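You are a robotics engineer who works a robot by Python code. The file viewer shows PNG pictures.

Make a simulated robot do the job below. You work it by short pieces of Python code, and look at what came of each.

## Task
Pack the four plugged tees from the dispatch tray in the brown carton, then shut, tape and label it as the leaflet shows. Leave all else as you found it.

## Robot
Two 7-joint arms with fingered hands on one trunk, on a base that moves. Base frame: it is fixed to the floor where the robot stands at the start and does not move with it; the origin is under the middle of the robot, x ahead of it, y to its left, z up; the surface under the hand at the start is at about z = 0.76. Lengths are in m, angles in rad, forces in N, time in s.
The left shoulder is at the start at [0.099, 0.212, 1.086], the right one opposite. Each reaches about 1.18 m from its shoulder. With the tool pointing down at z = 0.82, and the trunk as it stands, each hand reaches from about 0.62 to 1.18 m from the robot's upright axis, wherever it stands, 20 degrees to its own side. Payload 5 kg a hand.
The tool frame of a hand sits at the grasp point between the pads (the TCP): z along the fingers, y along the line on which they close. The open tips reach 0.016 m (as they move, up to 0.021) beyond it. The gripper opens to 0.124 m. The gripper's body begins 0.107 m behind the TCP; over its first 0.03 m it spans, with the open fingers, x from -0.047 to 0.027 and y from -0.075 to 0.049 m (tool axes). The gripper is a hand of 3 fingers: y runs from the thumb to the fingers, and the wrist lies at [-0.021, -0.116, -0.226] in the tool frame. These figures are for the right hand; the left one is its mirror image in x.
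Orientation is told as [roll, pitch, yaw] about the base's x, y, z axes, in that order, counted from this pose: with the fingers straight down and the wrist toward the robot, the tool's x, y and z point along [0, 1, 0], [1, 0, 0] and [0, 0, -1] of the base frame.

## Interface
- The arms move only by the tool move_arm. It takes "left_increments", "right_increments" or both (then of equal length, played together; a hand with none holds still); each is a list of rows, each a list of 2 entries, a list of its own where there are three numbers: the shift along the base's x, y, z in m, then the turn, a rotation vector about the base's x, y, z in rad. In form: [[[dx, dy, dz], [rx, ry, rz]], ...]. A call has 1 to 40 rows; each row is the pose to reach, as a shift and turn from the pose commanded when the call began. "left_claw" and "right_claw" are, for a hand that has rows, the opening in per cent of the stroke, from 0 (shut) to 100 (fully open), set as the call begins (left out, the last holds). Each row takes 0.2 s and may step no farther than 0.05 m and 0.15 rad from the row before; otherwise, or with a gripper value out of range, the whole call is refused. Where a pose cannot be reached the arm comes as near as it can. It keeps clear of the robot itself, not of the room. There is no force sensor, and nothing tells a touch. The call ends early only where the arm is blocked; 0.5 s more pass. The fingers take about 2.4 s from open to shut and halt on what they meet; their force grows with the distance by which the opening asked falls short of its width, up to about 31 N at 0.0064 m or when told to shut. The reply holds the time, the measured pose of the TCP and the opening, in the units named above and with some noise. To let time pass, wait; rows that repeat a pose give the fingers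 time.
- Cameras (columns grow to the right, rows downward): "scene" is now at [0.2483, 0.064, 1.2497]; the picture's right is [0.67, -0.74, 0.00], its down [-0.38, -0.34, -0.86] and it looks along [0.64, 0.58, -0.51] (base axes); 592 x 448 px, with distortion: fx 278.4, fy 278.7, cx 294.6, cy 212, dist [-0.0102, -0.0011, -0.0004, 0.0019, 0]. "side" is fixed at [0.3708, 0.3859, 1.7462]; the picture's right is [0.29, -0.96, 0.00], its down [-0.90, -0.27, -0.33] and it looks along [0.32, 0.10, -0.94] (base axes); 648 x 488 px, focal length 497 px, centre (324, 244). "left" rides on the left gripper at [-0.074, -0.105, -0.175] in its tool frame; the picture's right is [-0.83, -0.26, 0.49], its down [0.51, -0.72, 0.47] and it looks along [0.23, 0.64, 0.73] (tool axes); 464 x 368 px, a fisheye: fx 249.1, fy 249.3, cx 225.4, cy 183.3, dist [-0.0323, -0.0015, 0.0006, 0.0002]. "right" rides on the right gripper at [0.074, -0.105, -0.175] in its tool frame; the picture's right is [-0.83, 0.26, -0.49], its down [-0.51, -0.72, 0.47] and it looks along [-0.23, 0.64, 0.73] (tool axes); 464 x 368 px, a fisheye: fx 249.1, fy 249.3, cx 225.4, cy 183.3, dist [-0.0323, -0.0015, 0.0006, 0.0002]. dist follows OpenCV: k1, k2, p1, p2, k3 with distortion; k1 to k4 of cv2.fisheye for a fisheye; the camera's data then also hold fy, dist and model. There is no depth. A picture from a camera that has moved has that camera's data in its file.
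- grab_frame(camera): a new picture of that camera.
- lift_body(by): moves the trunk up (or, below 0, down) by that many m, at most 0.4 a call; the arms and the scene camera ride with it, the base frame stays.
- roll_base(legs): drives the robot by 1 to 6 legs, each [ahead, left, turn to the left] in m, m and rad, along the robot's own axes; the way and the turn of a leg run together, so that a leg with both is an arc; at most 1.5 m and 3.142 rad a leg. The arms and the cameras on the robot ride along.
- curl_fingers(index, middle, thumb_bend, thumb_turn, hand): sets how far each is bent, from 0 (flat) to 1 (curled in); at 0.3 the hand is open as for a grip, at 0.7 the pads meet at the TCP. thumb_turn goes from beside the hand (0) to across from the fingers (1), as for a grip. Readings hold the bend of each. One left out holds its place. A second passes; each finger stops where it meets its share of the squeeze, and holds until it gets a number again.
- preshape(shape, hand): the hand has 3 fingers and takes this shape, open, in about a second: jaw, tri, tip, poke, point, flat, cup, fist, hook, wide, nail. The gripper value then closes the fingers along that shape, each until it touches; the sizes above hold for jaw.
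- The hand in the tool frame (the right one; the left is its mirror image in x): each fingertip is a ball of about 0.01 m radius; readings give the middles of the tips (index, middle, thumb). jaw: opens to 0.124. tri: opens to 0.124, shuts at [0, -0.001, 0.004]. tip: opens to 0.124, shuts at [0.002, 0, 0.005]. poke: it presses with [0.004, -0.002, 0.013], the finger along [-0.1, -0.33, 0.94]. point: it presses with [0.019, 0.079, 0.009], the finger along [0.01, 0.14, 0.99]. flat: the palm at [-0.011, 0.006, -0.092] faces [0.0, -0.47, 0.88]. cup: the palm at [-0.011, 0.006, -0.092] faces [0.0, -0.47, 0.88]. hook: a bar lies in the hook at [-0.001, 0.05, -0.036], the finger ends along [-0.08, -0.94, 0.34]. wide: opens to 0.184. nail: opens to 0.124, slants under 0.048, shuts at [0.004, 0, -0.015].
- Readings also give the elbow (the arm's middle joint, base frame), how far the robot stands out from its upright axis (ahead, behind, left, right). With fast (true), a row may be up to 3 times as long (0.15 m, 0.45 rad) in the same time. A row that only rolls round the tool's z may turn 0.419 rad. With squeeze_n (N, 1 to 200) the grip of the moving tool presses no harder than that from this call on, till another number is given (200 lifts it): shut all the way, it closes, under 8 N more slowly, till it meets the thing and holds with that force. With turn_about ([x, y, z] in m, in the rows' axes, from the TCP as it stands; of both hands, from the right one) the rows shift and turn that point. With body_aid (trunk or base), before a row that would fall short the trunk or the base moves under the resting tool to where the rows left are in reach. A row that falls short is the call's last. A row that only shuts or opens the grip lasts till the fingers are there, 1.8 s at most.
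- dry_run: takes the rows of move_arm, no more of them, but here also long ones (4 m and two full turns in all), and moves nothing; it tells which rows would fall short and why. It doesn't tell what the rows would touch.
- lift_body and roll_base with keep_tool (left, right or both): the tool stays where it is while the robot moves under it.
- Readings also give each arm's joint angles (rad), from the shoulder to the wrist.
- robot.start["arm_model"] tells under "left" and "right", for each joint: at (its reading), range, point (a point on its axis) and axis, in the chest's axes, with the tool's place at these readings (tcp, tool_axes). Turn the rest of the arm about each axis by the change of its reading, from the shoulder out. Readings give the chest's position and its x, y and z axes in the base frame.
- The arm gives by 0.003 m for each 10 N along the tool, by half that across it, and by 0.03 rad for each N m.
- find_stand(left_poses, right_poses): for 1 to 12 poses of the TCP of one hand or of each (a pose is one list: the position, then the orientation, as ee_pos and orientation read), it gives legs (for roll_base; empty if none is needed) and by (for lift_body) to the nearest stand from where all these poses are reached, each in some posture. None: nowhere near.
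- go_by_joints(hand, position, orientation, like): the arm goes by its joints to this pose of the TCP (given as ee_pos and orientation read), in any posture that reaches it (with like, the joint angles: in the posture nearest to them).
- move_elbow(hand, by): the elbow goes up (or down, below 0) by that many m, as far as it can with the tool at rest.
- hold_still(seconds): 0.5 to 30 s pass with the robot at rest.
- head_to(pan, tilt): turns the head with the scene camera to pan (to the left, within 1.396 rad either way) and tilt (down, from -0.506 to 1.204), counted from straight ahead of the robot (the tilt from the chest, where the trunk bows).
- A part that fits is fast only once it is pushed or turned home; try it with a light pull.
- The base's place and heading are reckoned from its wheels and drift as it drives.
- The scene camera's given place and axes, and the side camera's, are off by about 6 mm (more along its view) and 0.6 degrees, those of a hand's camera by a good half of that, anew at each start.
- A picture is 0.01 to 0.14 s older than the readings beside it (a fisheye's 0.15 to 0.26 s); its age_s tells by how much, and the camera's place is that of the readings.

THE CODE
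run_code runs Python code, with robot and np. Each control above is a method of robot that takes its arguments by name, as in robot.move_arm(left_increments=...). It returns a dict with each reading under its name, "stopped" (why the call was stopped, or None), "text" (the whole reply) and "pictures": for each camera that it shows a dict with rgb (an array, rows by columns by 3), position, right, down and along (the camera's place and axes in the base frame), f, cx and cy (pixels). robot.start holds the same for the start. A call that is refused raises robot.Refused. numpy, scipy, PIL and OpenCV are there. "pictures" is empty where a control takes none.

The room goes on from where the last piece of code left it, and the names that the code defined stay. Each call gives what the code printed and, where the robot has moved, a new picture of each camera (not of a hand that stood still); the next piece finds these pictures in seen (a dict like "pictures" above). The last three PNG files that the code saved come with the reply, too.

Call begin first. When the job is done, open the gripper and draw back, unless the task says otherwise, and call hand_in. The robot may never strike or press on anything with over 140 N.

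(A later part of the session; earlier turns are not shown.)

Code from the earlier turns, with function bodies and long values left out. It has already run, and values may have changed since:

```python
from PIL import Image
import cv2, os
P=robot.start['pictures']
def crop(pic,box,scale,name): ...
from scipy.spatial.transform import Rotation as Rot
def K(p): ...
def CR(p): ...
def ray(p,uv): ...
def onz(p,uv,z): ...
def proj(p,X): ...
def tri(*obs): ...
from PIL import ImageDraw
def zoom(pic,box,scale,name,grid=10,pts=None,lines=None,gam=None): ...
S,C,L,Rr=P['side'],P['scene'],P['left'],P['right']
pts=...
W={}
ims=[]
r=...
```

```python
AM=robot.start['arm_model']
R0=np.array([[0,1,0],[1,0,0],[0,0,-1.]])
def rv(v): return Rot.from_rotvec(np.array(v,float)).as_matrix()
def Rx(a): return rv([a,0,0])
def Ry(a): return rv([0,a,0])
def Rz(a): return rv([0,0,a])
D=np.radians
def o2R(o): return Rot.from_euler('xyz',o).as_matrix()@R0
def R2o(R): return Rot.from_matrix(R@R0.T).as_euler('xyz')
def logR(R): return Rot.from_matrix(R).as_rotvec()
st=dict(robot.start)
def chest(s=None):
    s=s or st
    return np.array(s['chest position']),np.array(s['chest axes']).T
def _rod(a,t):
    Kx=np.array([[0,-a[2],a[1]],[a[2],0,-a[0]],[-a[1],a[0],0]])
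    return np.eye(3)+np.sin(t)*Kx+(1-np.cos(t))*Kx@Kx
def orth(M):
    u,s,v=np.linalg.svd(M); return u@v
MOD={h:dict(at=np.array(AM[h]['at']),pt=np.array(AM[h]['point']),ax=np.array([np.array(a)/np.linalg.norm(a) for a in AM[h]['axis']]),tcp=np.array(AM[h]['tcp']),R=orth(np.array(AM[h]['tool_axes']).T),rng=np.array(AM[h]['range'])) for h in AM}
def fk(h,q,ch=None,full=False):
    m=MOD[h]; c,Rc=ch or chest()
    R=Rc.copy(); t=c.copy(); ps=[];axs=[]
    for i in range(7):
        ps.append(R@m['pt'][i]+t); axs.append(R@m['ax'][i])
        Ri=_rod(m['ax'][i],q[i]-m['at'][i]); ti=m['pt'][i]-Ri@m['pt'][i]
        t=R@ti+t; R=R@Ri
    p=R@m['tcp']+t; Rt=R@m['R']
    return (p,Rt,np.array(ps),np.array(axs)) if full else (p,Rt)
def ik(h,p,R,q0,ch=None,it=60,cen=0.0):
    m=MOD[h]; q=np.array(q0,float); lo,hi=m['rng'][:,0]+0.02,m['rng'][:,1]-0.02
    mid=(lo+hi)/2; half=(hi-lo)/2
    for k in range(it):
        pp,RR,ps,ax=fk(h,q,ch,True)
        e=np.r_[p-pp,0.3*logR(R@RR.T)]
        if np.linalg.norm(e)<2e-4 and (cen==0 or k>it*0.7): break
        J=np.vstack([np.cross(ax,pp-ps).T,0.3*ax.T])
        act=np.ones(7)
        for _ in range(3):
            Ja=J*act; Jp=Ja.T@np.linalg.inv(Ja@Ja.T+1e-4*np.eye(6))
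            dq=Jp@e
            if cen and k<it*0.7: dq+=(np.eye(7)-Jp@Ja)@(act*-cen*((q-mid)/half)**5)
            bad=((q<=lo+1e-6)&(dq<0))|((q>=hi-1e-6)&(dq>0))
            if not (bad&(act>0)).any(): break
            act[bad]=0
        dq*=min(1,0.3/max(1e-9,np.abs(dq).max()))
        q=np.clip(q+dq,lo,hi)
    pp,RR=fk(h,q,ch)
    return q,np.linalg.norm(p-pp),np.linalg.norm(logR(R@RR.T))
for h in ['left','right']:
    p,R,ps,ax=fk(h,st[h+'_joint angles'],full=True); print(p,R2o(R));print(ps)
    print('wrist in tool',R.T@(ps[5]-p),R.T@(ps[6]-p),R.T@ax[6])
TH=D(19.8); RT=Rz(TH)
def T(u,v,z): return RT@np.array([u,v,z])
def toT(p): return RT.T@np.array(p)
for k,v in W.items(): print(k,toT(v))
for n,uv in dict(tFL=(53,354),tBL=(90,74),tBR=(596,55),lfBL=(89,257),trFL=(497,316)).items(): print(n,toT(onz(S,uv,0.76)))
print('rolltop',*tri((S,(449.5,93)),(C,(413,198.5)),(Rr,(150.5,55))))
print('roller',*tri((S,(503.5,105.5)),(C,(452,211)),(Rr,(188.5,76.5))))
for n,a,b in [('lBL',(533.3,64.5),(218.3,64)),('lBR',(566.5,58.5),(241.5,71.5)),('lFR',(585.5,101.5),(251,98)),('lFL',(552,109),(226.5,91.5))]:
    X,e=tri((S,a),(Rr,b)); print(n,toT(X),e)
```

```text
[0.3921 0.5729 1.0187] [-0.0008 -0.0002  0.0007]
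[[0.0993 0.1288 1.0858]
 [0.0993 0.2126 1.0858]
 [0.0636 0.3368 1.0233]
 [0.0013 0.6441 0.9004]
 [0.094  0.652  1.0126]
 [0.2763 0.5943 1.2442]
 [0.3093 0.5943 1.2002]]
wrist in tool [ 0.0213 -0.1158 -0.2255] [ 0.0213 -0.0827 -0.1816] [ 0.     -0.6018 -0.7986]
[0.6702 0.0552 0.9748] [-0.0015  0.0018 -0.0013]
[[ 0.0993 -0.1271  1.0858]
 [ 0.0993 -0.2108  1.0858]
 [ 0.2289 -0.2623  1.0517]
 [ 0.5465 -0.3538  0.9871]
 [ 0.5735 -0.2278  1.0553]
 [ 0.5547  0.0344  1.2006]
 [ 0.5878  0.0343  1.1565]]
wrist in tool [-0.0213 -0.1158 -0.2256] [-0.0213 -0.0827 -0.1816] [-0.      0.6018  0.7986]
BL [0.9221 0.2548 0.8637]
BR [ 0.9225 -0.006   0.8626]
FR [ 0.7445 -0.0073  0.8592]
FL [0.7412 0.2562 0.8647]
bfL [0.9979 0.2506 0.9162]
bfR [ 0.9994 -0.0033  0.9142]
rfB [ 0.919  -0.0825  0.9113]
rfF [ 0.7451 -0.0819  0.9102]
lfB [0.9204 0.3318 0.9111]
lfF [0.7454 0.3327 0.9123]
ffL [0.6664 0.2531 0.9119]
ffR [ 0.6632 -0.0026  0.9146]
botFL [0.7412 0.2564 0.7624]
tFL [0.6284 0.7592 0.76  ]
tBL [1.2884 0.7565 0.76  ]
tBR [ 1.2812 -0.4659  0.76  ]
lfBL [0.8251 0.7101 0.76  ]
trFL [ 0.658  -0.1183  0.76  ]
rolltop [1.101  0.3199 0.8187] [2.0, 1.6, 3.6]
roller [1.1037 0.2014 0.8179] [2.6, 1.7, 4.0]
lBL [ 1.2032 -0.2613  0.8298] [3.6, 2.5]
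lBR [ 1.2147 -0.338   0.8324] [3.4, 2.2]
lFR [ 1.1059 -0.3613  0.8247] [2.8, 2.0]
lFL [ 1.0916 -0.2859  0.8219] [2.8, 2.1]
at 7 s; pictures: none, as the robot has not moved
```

```python
def upd(r):
    for k,v in r.items():
        if k not in('pictures',): st[k]=v
    return r
def pose(h): return np.array(st[h+'_ee_pos']),o2R(st[h+'_orientation'])
def show(hs=('left','right')):
    for h in hs:
        p,R=pose(h); print(h,'T',toT(p),'o',np.degrees(R2o(RT.T@R)).round(1),'w',st[h+'_grip_width'],'q',np.round(st[h+'_joint angles'],2),'elb',toT(st[h+'_elbow']).round(3))
r=upd(robot.lift_body(by=0.1)); print(r['stopped'],st['chest position'],st['chest axes'],st['trunk travel left (down, up)']); show()
r=upd(robot.lift_body(by=0.1)); print(r['stopped'],st['chest position'],st['chest axes'],st['trunk travel left (down, up)']); show()
print(r['text'])
```

```text
None [0.067, -0.0007, 1.1886] [[0.8539, -0.0001, -0.5205], [0.0, 1.0, -0.0002], [0.5205, 0.0001, 0.8539]] [-0.375, 0.188]
left T [0.5637 0.4055 1.118 ] o [  0.   -0.1 -19.9] w 0.1239 q [ 0.23  1.06  1.23  2.26  1.48 -1.91  0.21] elb [0.247 0.594 0.979]
right T [ 0.6486 -0.1758  1.0761] o [  0.    0.  -19.8] w 0.1238 q [ 1.85  0.35 -1.    2.04  0.82 -2.01  1.25] elb [ 0.382 -0.506  1.074]
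None [0.0432, 0.0001, 1.2917] [[0.9192, -0.0001, -0.3939], [0.0, 1.0, -0.0001], [0.3939, 0.0001, 0.9192]] [-0.475, 0.088]
left T [0.5634 0.4059 1.2188] o [  0.2   0.  -19.9] w 0.1239 q [ 0.24  1.04  1.09  2.24  1.41 -1.95  0.2 ] elb [0.26  0.591 1.068]
right T [ 0.6489 -0.1755  1.1739] o [  0.1   0.2 -19.8] w 0.1238 q [ 1.66  0.32 -0.95  1.98  0.76 -2.01  1.18] elb [ 0.365 -0.486  1.16 ]
time_s: 10.5
left_ee_pos: [0.3926, 0.5727, 1.2188]
left_orientation: [0.003, 0.0, -0.001]
left_grip_width: 0.1239
left_shape: jaw
left_bend: [0.3, 0.3, 0.3, 0.97]
left_fingertips: [[-0.0081, 0.071, 0.0049], [0.0157, 0.0722, 0.0051], [0.0003, -0.0715, 0.0024]]
left_joint angles: [0.243, 1.045, 1.091, 2.239, 1.407, -1.95, 0.201]
left_elbow: [0.0442, 0.6441, 1.0679]
right_ee_pos: [0.67, 0.0547, 1.1739]
right_orientation: [0.001, 0.004, 0.0]
right_grip_width: 0.1238
right_shape: jaw
right_bend: [0.3, 0.3, 0.3, 0.97]
right_fingertips: [[0.0089, 0.071, 0.0042], [-0.0158, 0.0723, 0.0049], [0.0001, -0.0724, 0.0019]]
right_joint angles: [1.663, 0.323, -0.953, 1.984, 0.757, -2.009, 1.175]
right_elbow: [0.508, -0.3338, 1.1605]
trunk travel left (down, up): [-0.475, 0.088]
robot x, y, heading: [-0.0007, 0.0003, 0.0]
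stands out: [0.766, 0.26, 0.722, 0.421]
chest position: [0.0432, 0.0001, 1.2917]
chest axes: [[0.9192, -0.0001, -0.3939], [0.0, 1.0, -0.0001], [0.3939, 0.0001, 0.9192]]
head pan, tilt: [0.949, 0.202]
at 10 s; pictures: scene, right, left, side
```

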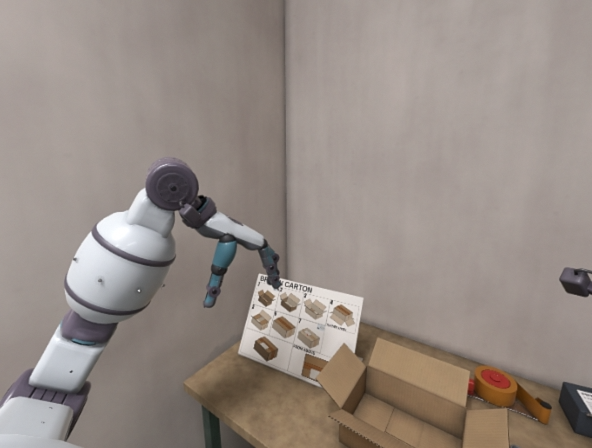

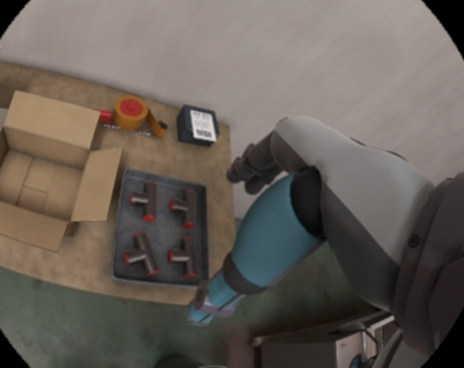

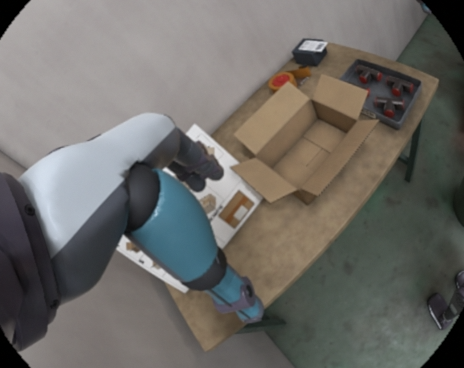

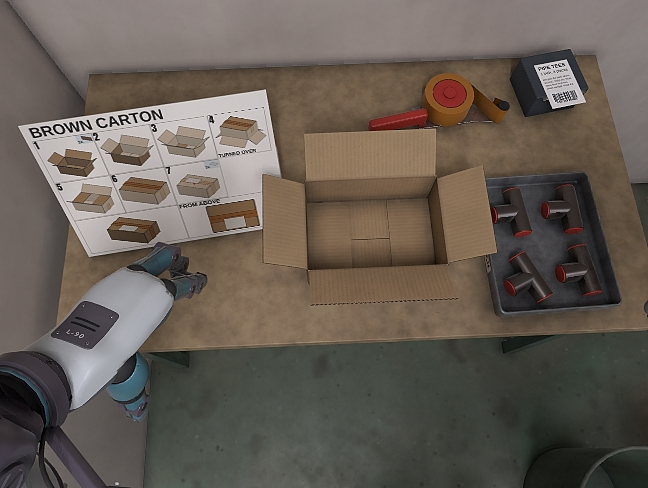

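```python
print('left wall',toT(onz(seen['side'],(148,400),0)),toT(onz(seen['side'],(145,487),0)))
cmd={}
def sync(hs=('left','right')):
    for h in hs: cmd[h]=pose(h)
sync()
def interp(a,b,n):
    w=logR(b[1]@a[1].T)
    return [(a[0]+(b[0]-a[0])*k/n, rv(w*k/n)@a[1]) for k in range(1,n+1)]
def nsteps(a,b,dp,dr):
    return max(1,int(np.ceil(max(np.linalg.norm(b[0]-a[0])/dp,np.linalg.norm(logR(b[1]@a[1].T))/dr)-1e-6)))
def rows_of(h,path):
    p0,Rr0=cmd[h]
    return [[(p-p0).tolist(),logR(R@Rr0.T).tolist()] for p,R in path]
def plan(wl,wr,dp,dr):
    n=len(wl or wr); out={'left':[],'right':[]}; cur=dict(cmd)
    for i in range(n):
        tg={h:w[i] for h,w in(('left',wl),('right',wr)) if w}
        tg={h:(np.array(t[0],float) if t[0] is not None else cur[h][0],t[1] if t[1] is not None else cur[h][1]) for h,t in tg.items()}
        k=max(nsteps(cur[h],tg[h],dp,dr) for h in tg)
        for h in tg: out[h]+=interp(cur[h],tg[h],k); cur[h]=tg[h]
    return {h:v for h,v in out.items() if v}
last={}
def move(left=None,right=None,dp=0.04,dr=0.12,lc=None,rc=None,quiet=False,**kw):
    if isinstance(left,tuple): left=[left]
    if isinstance(right,tuple): right=[right]
    paths=plan(left,right,dp,dr); N=len(list(paths.values())[0]); ok=True
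    for i in range(0,N,40):
        a={h+'_increments':rows_of(h,p[i:i+40]) for h,p in paths.items()}
        if lc is not None: a['left_claw']=lc
        if rc is not None: a['right_claw']=rc
        r=upd(robot.move_arm(**a,**kw)); last.update(r['pictures'])
        for h,p in paths.items(): cmd[h]=p[i:i+40][-1]
        err={h:(np.linalg.norm(pose(h)[0]-cmd[h][0]),np.linalg.norm(logR(pose(h)[1]@cmd[h][1].T))) for h in paths}
        if r['stopped'] or any(e[0]>0.015 or e[1]>0.12 for e in err.values()):
            print('!!STOP',r['stopped'],err); print([l for l in r['text'].split('\n') if not any(l.startswith(x) for x in('left_','right_','chest','trunk','robot','stands','head','time'))])
            if r['stopped']: sync(list(paths))
            ok=False; break
    if not quiet:
        show(list(paths)); print('   err',{h:(toT(pose(h)[0]-cmd[h][0]).round(4).tolist(),toT(logR(pose(h)[1]@cmd[h][1].T)).round(3).tolist()) for h in paths})
    return ok
def dry(left=None,right=None,dp=0.1,dr=0.3):
    if isinstance(left,tuple): left=[left]
    if isinstance(right,tuple): right=[right]
    paths=plan(left,right,dp,dr)
    r=robot.dry_run(**{h+'_increments':rows_of(h,p) for h,p in paths.items()}); print(r['text'])
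def OT(r,p,y): return RT@o2R(D([r,p,y]))
def cam(c):
    p=robot.grab_frame(camera=c)['pictures'][c]; last[c]=p; return p
tl=(np.array([0.62,0.33,1.15]),o2R(D([0,-20,-10])))
tr=(np.array([0.66,-0.25,1.15]),o2R(D([0,-20,10])))
dry(tl,tr)
```

```text
left wall [0.5738 0.8234 0.    ] [0.3092 0.8154 0.    ]
every row is in reach
left fingertips at the last pose, as now bent (base frame): [[0.685, 0.309, 1.171], [0.69, 0.333, 1.17], [0.553, 0.341, 1.124]]
right fingertips at the last pose, as now bent (base frame): [[0.725, -0.229, 1.173], [0.731, -0.253, 1.172], [0.594, -0.261, 1.125]]
at 10 s; pictures: scene, side
```

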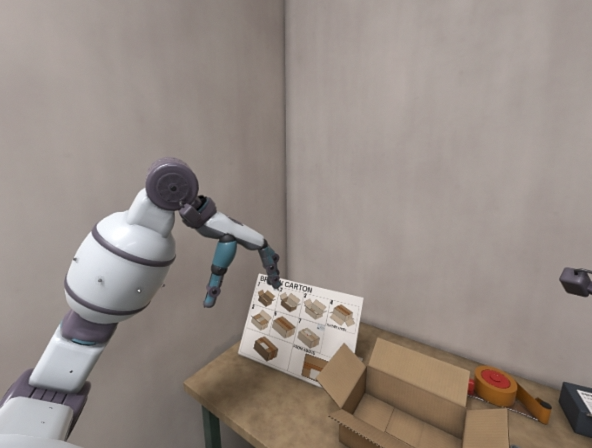

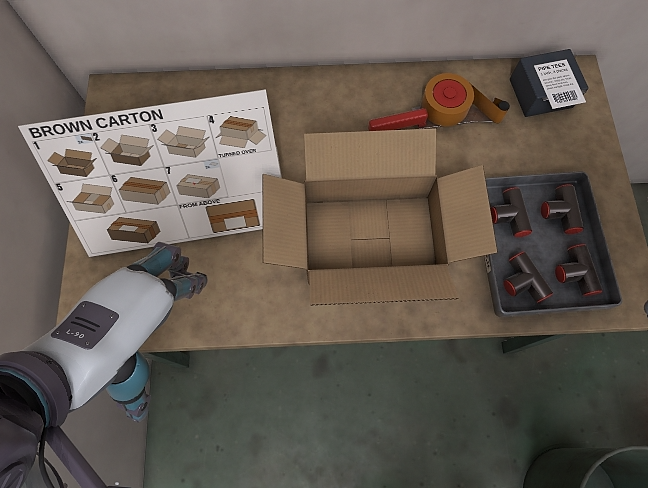

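```python
move(tl,tr)
print(st['stands out'])
r=upd(robot.roll_base(legs=[[0,0,TH]])); print(r['stopped'],st['robot x, y, heading'])
r=upd(robot.roll_base(legs=[[0.10,0.02,0]])); print(r['stopped'],st['robot x, y, heading'])
r=upd(robot.head_to(pan=0.1,tilt=0.55))
sync(); show()
```

```text
left T [0.6956 0.0989 1.1478] o [  0.  -19.9 -29.5] w 0.124 q [ 0.06  1.72  0.36  2.36  0.88 -0.79  1.04] elb [0.344 0.602 1.356]
right T [ 0.5351 -0.4603  1.1505] o [ -0.2 -20.2  -9.9] w 0.1238 q [ 1.42  1.23 -0.86  2.33  0.8  -1.18  0.92] elb [-0.003 -0.696  1.209]
   err {'left': ([0.0005, -0.0016, -0.0022], [0.001, 0.002, 0.006]), 'right': ([-0.0012, -0.0015, 0.0005], [-0.003, -0.003, -0.003])}
[0.747, 0.26, 0.771, 0.742]
None [-0.0035, 0.0011, 0.341]
None [0.0894, 0.0522, 0.334]
left T [0.726  0.343  1.1498] o [ -0.2 -20.1 -10.2] w 0.124 q [ 0.07  1.72  0.36  2.36  0.88 -0.79  1.04] elb [0.225 0.704 1.353]
right T [ 0.7567 -0.2366  1.152 ] o [ -0.2 -20.3   9.3] w 0.1239 q [ 1.42  1.23 -0.86  2.33  0.8  -1.18  0.92] elb [ 0.325 -0.633  1.209]
at 19 s; pictures: scene, right, left, side
```

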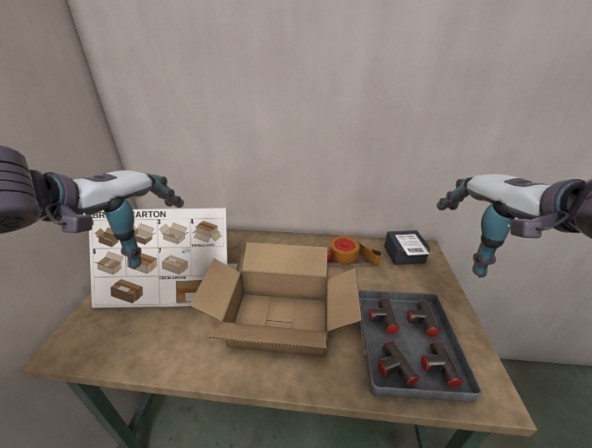

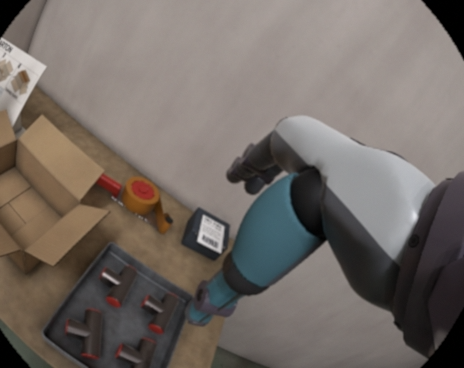

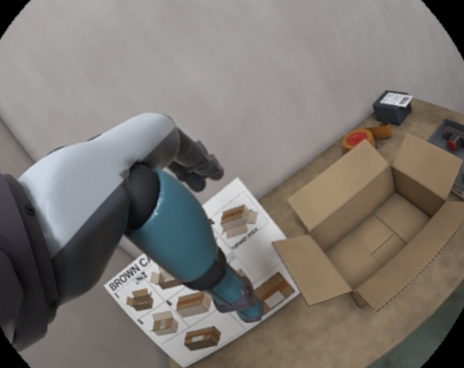

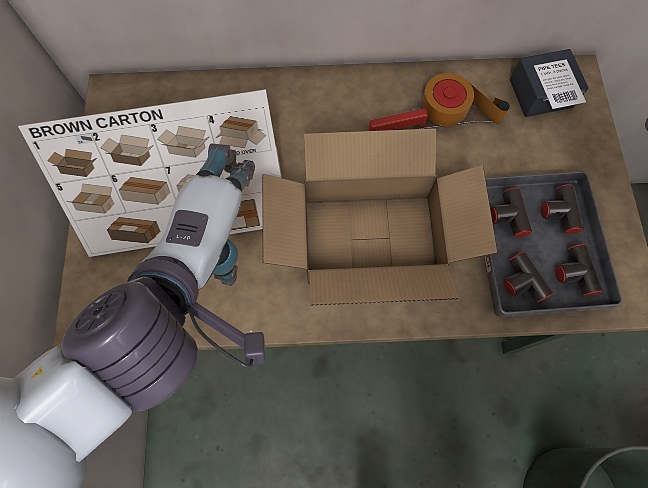

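```python
r=upd(robot.roll_base(legs=[[0.0,-0.035,0]])); print(r['stopped'],st['robot x, y, heading'],st['stands out']); sync()
views=[]
def snap(cs=('left','right','scene')):
    robot.hold_still(seconds=0.5)
    for c in cs:
        p=cam(c); p['cam']=c; views.append(p)
    print('views',[(i,v['cam']) for i,v in enumerate(views)][-len(cs):])
tl=(T(0.70,0.55,1.0),OT(0,-25,0))
tr=(T(1.10,-0.17,1.0),OT(0,-10,30))
dry(tl,tr)
print(toT(st['chest position']))
```

```text
None [0.0974, 0.021, 0.335] [0.747, 0.26, 0.769, 0.744]
every row is in reach
left fingertips at the last pose, as now bent (base frame): [[0.536, 0.771, 1.025], [0.529, 0.795, 1.025], [0.411, 0.735, 0.966]]
right fingertips at the last pose, as now bent (base frame): [[1.131, 0.276, 1.008], [1.151, 0.261, 1.007], [1.047, 0.163, 0.985]]
[ 0.1419 -0.0171  1.2926]
at 20 s; pictures: scene, right, left, side
```

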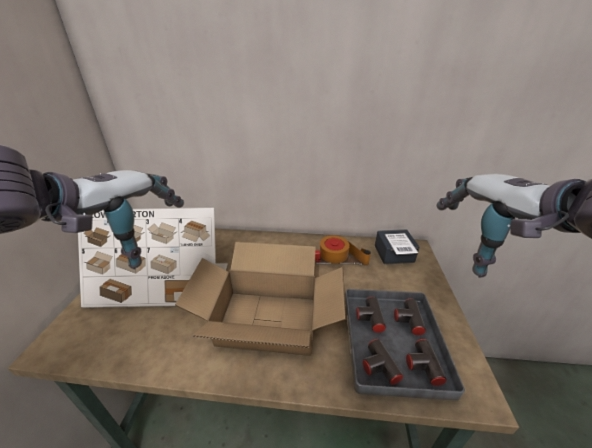

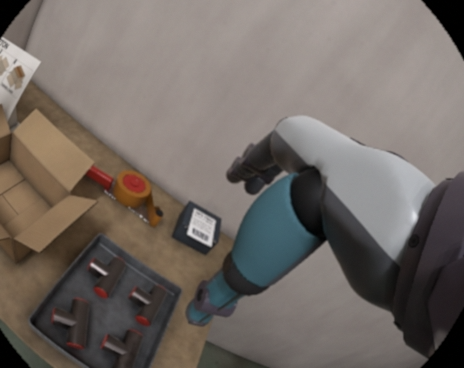

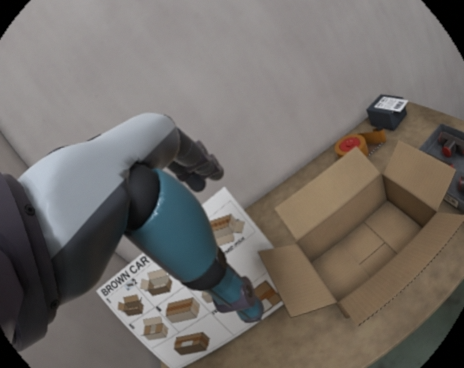

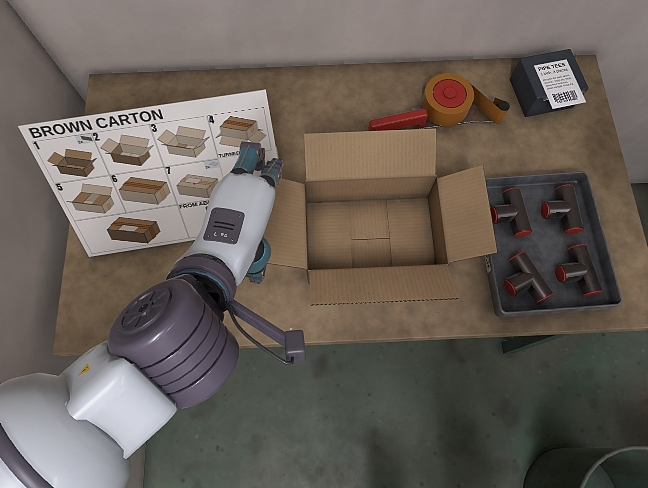

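```python
snap()
move((T(0.68,0.56,1.0),OT(0,-20,0)),(T(1.10,-0.17,1.02),OT(0,-10,30)))
snap(); print(st['stands out'])
crop(views[-3],(130,60,464,368),4,'a.png')
crop(views[-2],(0,60,300,368),4,'b.png')
```

```text
views [(0, 'left'), (1, 'right'), (2, 'scene')]
left T [0.6768 0.5611 1.0012] o [ -0.2 -20.1   0.1] w 0.124 q [-0.17  1.    0.69  2.1   1.01 -0.85  0.19] elb [0.061 0.614 1.07 ]
right T [ 1.1005 -0.1692  1.0192] o [ -0.1 -10.   30.1] w 0.1239 q [ 1.64  0.5  -1.04  1.09  1.19 -0.92 -0.08] elb [ 0.574 -0.433  1.159]
   err {'left': ([-0.0032, 0.0011, 0.0012], [-0.004, -0.001, 0.001]), 'right': ([0.0005, 0.0008, -0.0008], [-0.001, -0.001, 0.001])}
views [(3, 'left'), (4, 'right'), (5, 'scene')]
[1.091, 0.26, 0.715, 0.508]
at 24 s; pictures: scene, right, left, side, a.png, b.png
```

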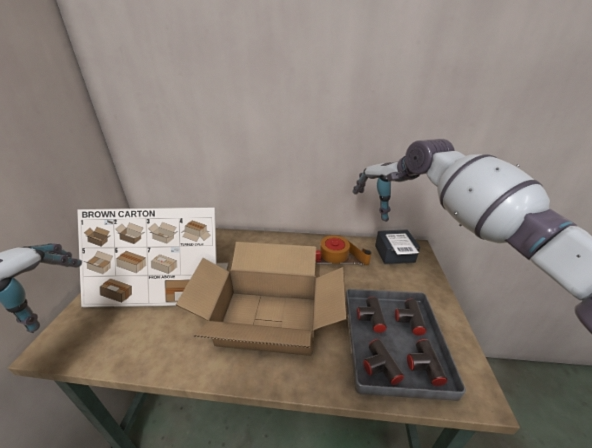

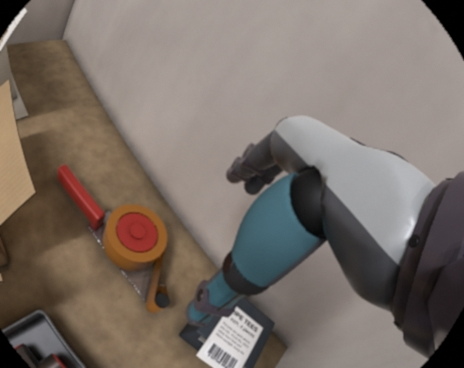

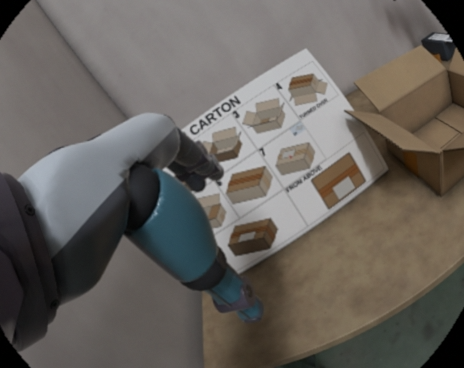

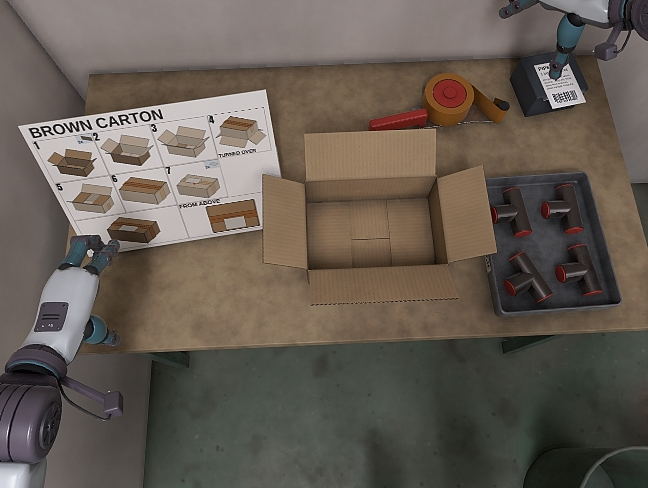

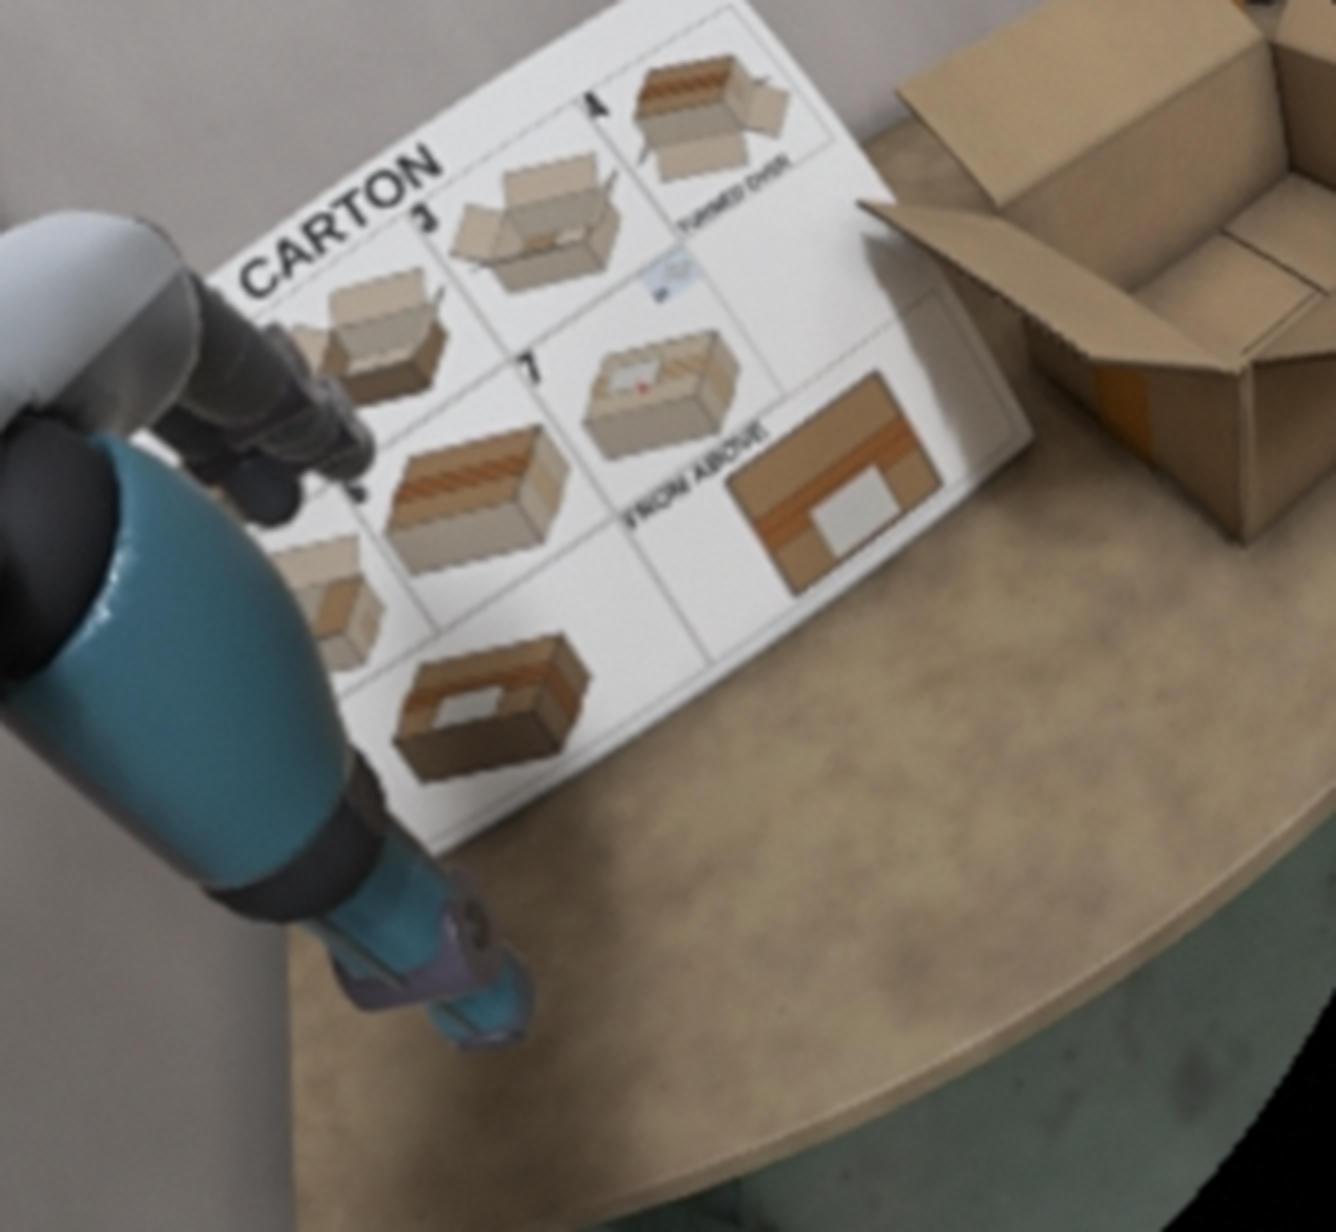

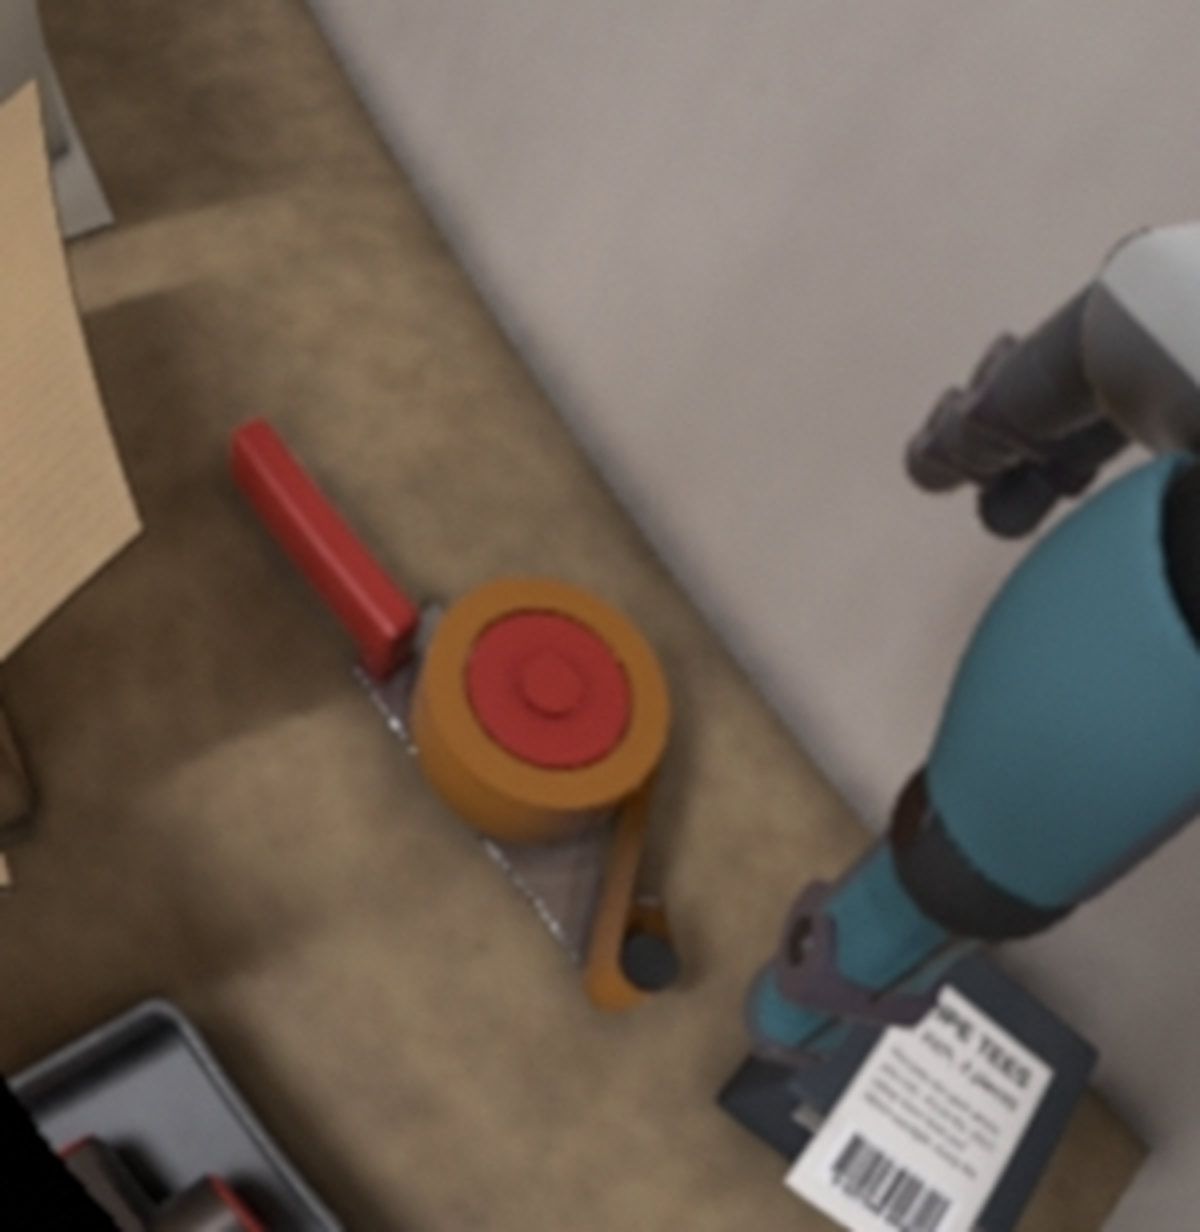

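```python
move((T(0.72,0.60,0.90),OT(0,-15,5)),(T(1.15,-0.12,0.93),OT(0,0,45)))
snap(); print(st['stands out'])
crop(views[-3],(200,20,464,260),5,'a.png')
crop(views[-2],(0,100,240,368),5,'b.png')
```

```text
left T [0.7185 0.6013 0.9005] o [ -0.3 -15.1   5.2] w 0.124 q [-0.02  1.05  0.41  1.9   0.89 -0.77  0.27] elb [0.102 0.622 1.062]
right T [ 1.1454 -0.1224  0.9371] o [-0.3 -1.  43.7] w 0.1239 q [ 1.8   0.04 -0.98  0.14  1.46 -0.99 -0.86] elb [ 0.633 -0.217  1.222]
   err {'left': ([-0.0015, 0.0013, 0.0005], [-0.005, -0.003, 0.002]), 'right': ([-0.0046, -0.0024, 0.0071], [0.009, -0.016, -0.023])}
views [(6, 'left'), (7, 'right'), (8, 'scene')]
[1.133, 0.26, 0.735, 0.313]
at 27 s; pictures: scene, right, left, side, a.png, b.png
```

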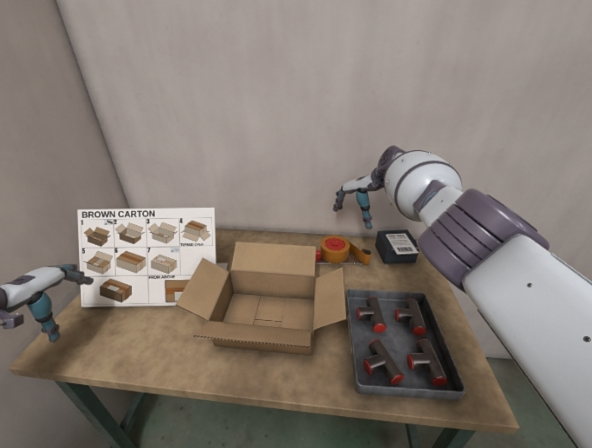

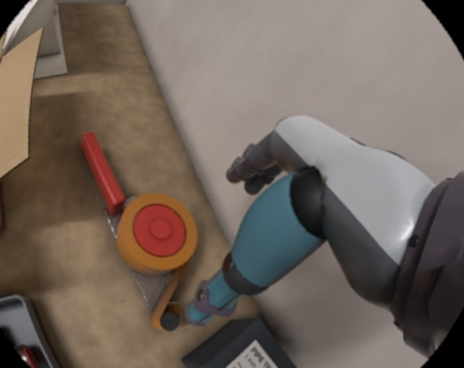

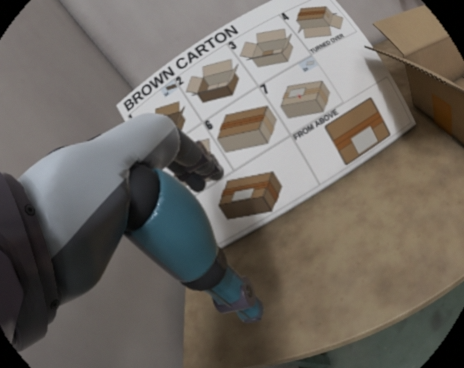

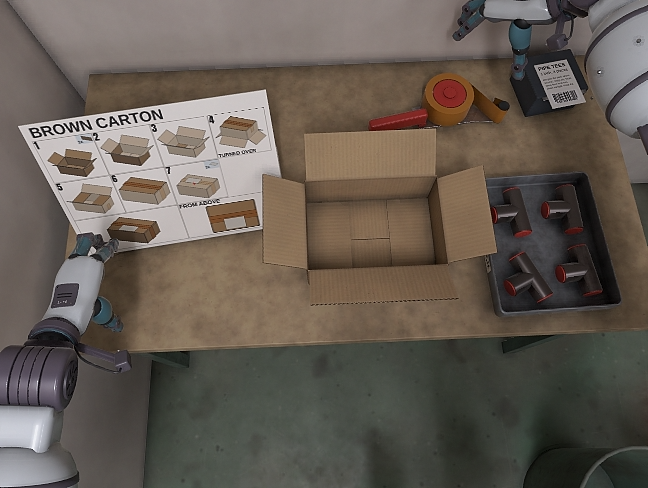

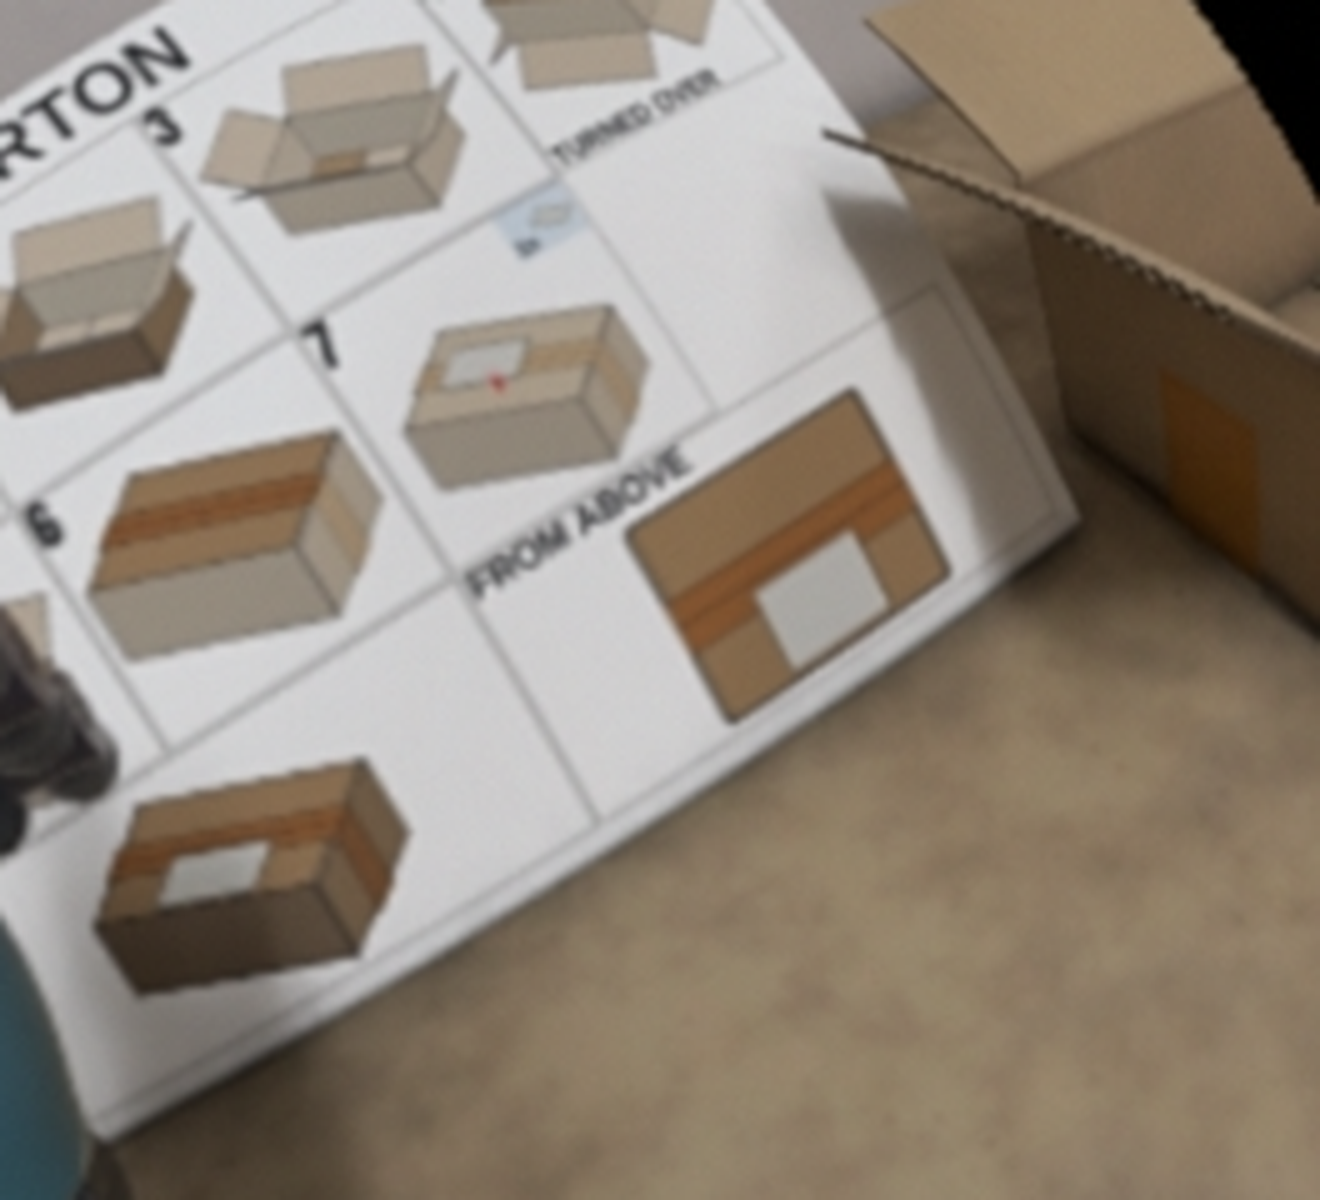

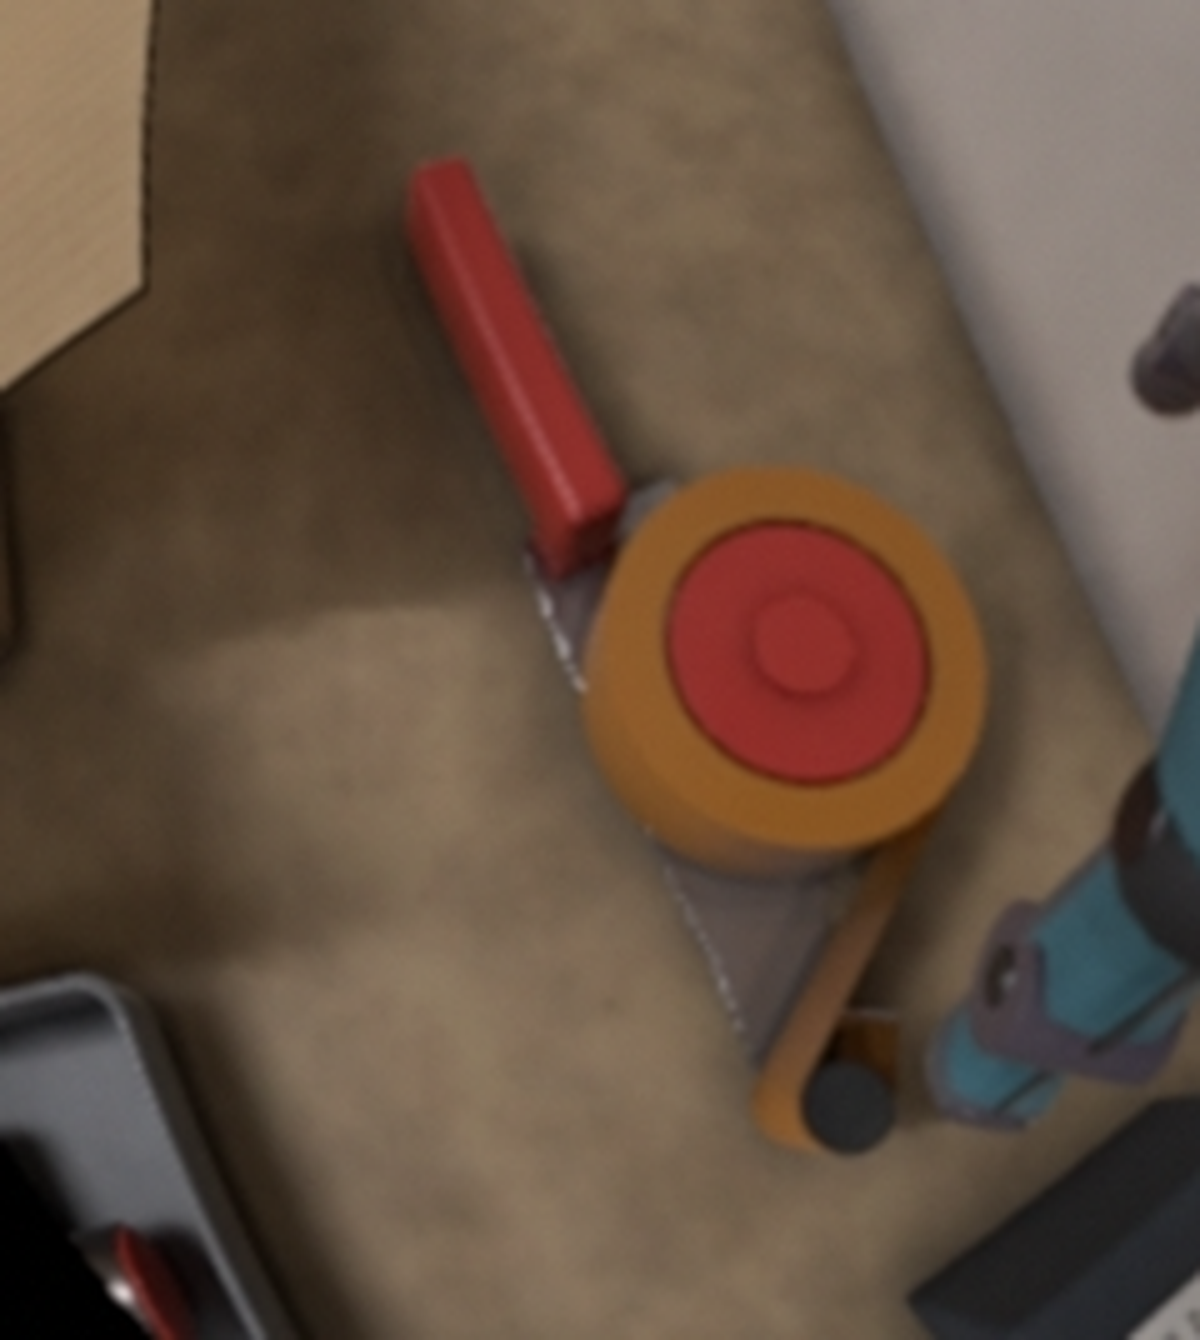

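```python
move((T(0.66,0.50,1.02),OT(0,0,0)),(T(1.08,-0.25,0.98),OT(0,0,30)),quiet=True); snap()
sides=[cam('side')]; sst=[dict(st)]
move((T(0.72,0.30,1.06),OT(0,10,-25)),(T(1.02,-0.36,0.95),OT(-10,-10,-10)),quiet=True); snap(); sides.append(cam('side')); sst.append(dict(st))
move((T(0.70,0.40,1.05),OT(0,-10,35)),(T(0.85,-0.10,1.05),OT(0,5,25)),quiet=True); snap(); sides.append(cam('side')); sst.append(dict(st))
move((T(0.62,0.45,0.95),OT(10,-10,-30)),(T(0.80,-0.28,0.95),OT(0,0,0))); snap(); sides.append(cam('side')); sst.append(dict(st))
def mosaic(ps,n,name):
    a=[p['rgb'] if isinstance(p,dict) else np.array(p) for p in ps]
    H=max(x.shape[0] for x in a); Wd=max(x.shape[1] for x in a)
    im=np.zeros((H*(-(-len(a)//n)),Wd*n,3),np.uint8)
    for i,x in enumerate(a): im[i//n*H:i//n*H+x.shape[0],i%n*Wd:i%n*Wd+x.shape[1]]=x
    Image.fromarray(im).save(name)
mosaic([views[i] for i in (9,12,15,10,13,16)],3,'a.png')
```

```text
views [(9, 'left'), (10, 'right'), (11, 'scene')]
views [(12, 'left'), (13, 'right'), (14, 'scene')]
views [(15, 'left'), (16, 'right'), (17, 'scene')]
left T [0.6189 0.4504 0.9497] o [ 10.1 -10.  -29.9] w 0.124 q [-0.5   1.17  0.74  2.25  1.19 -0.74 -0.15] elb [0.057 0.646 1.165]
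right T [ 0.7923 -0.2814  0.9576] o [-0.2 -1.1 -1.5] w 0.1239 q [ 1.36  1.06 -1.08  2.08  0.74 -1.28  1.  ] elb [ 0.383 -0.628  1.15 ]
   err {'left': ([-0.0011, 0.0004, -0.0003], [0.002, -0.001, 0.001]), 'right': ([-0.0077, -0.0014, 0.0076], [-0.004, -0.019, -0.027])}
views [(18, 'left'), (19, 'right'), (20, 'scene')]
at 40 s; pictures: scene, right, left, side, a.png
```

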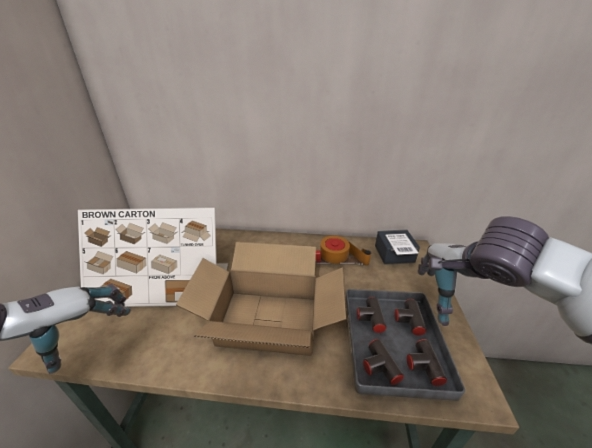

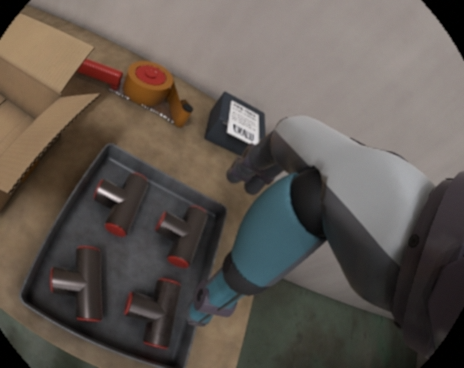

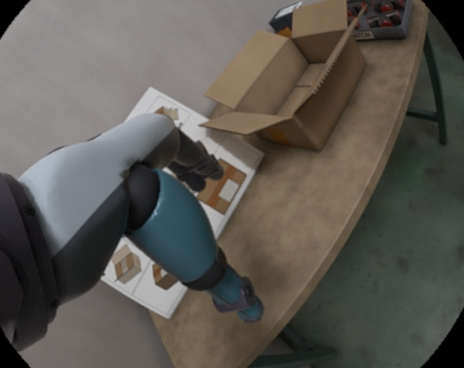

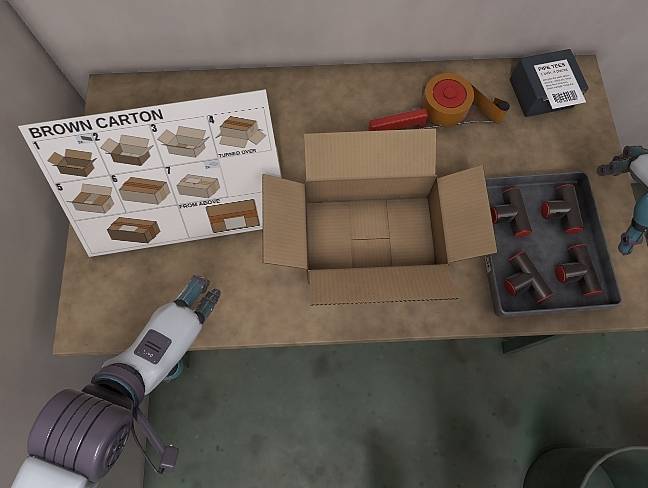

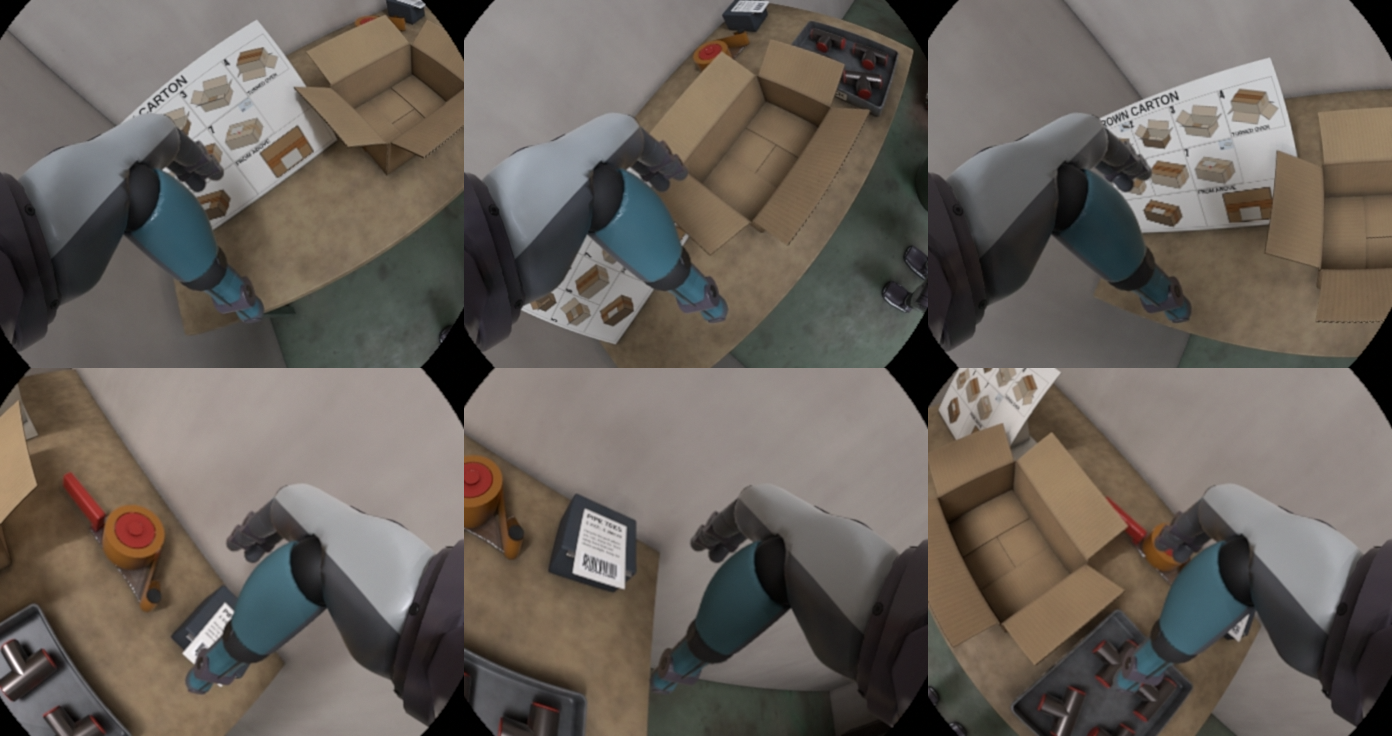

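```python
sync()
print('dark things on floor',toT(onz(views[12],(435,290),0.05)),toT(onz(views[12],(452,258),0.05)))
Sraw=dict(sides[0]); Sraw['cam']='side'
# initial overlay to see drift
keys=list(W.keys())
for i in (12,16,20):
    print(i,[(k,proj(views[i],W[k]).round(0).tolist()) for k in('BL','BR','bfL','bfR')])
a=zoom(views[16],(0,50,230,310),4,None,20,pts=[W[k] for k in W])
b=zoom(views[12],(170,20,440,280),4,None,20,pts=[W[k] for k in W])
a.save('a.png'); b.save('b.png')
zoom(views[20],(170,225,430,355),5,'c.png',20,pts=[W[k] for k in W])
```

```text
dark things on floor [0.1509 0.064  0.05  ] [ 0.156  -0.1083  0.05  ]
12 [('BL', [215.0, 168.0]), ('BR', [290.0, 75.0]), ('bfL', [180.0, 139.0]), ('bfR', [255.0, 52.0])]
16 [('BL', [89.0, 90.0]), ('BR', [163.0, 192.0]), ('bfL', [126.0, 62.0]), ('bfR', [204.0, 156.0])]
20 [('BL', [228.0, 271.0]), ('BR', [313.0, 277.0]), ('bfL', [234.0, 242.0]), ('bfR', [314.0, 247.0])]
at 40 s; pictures: a.png, b.png, c.png
```

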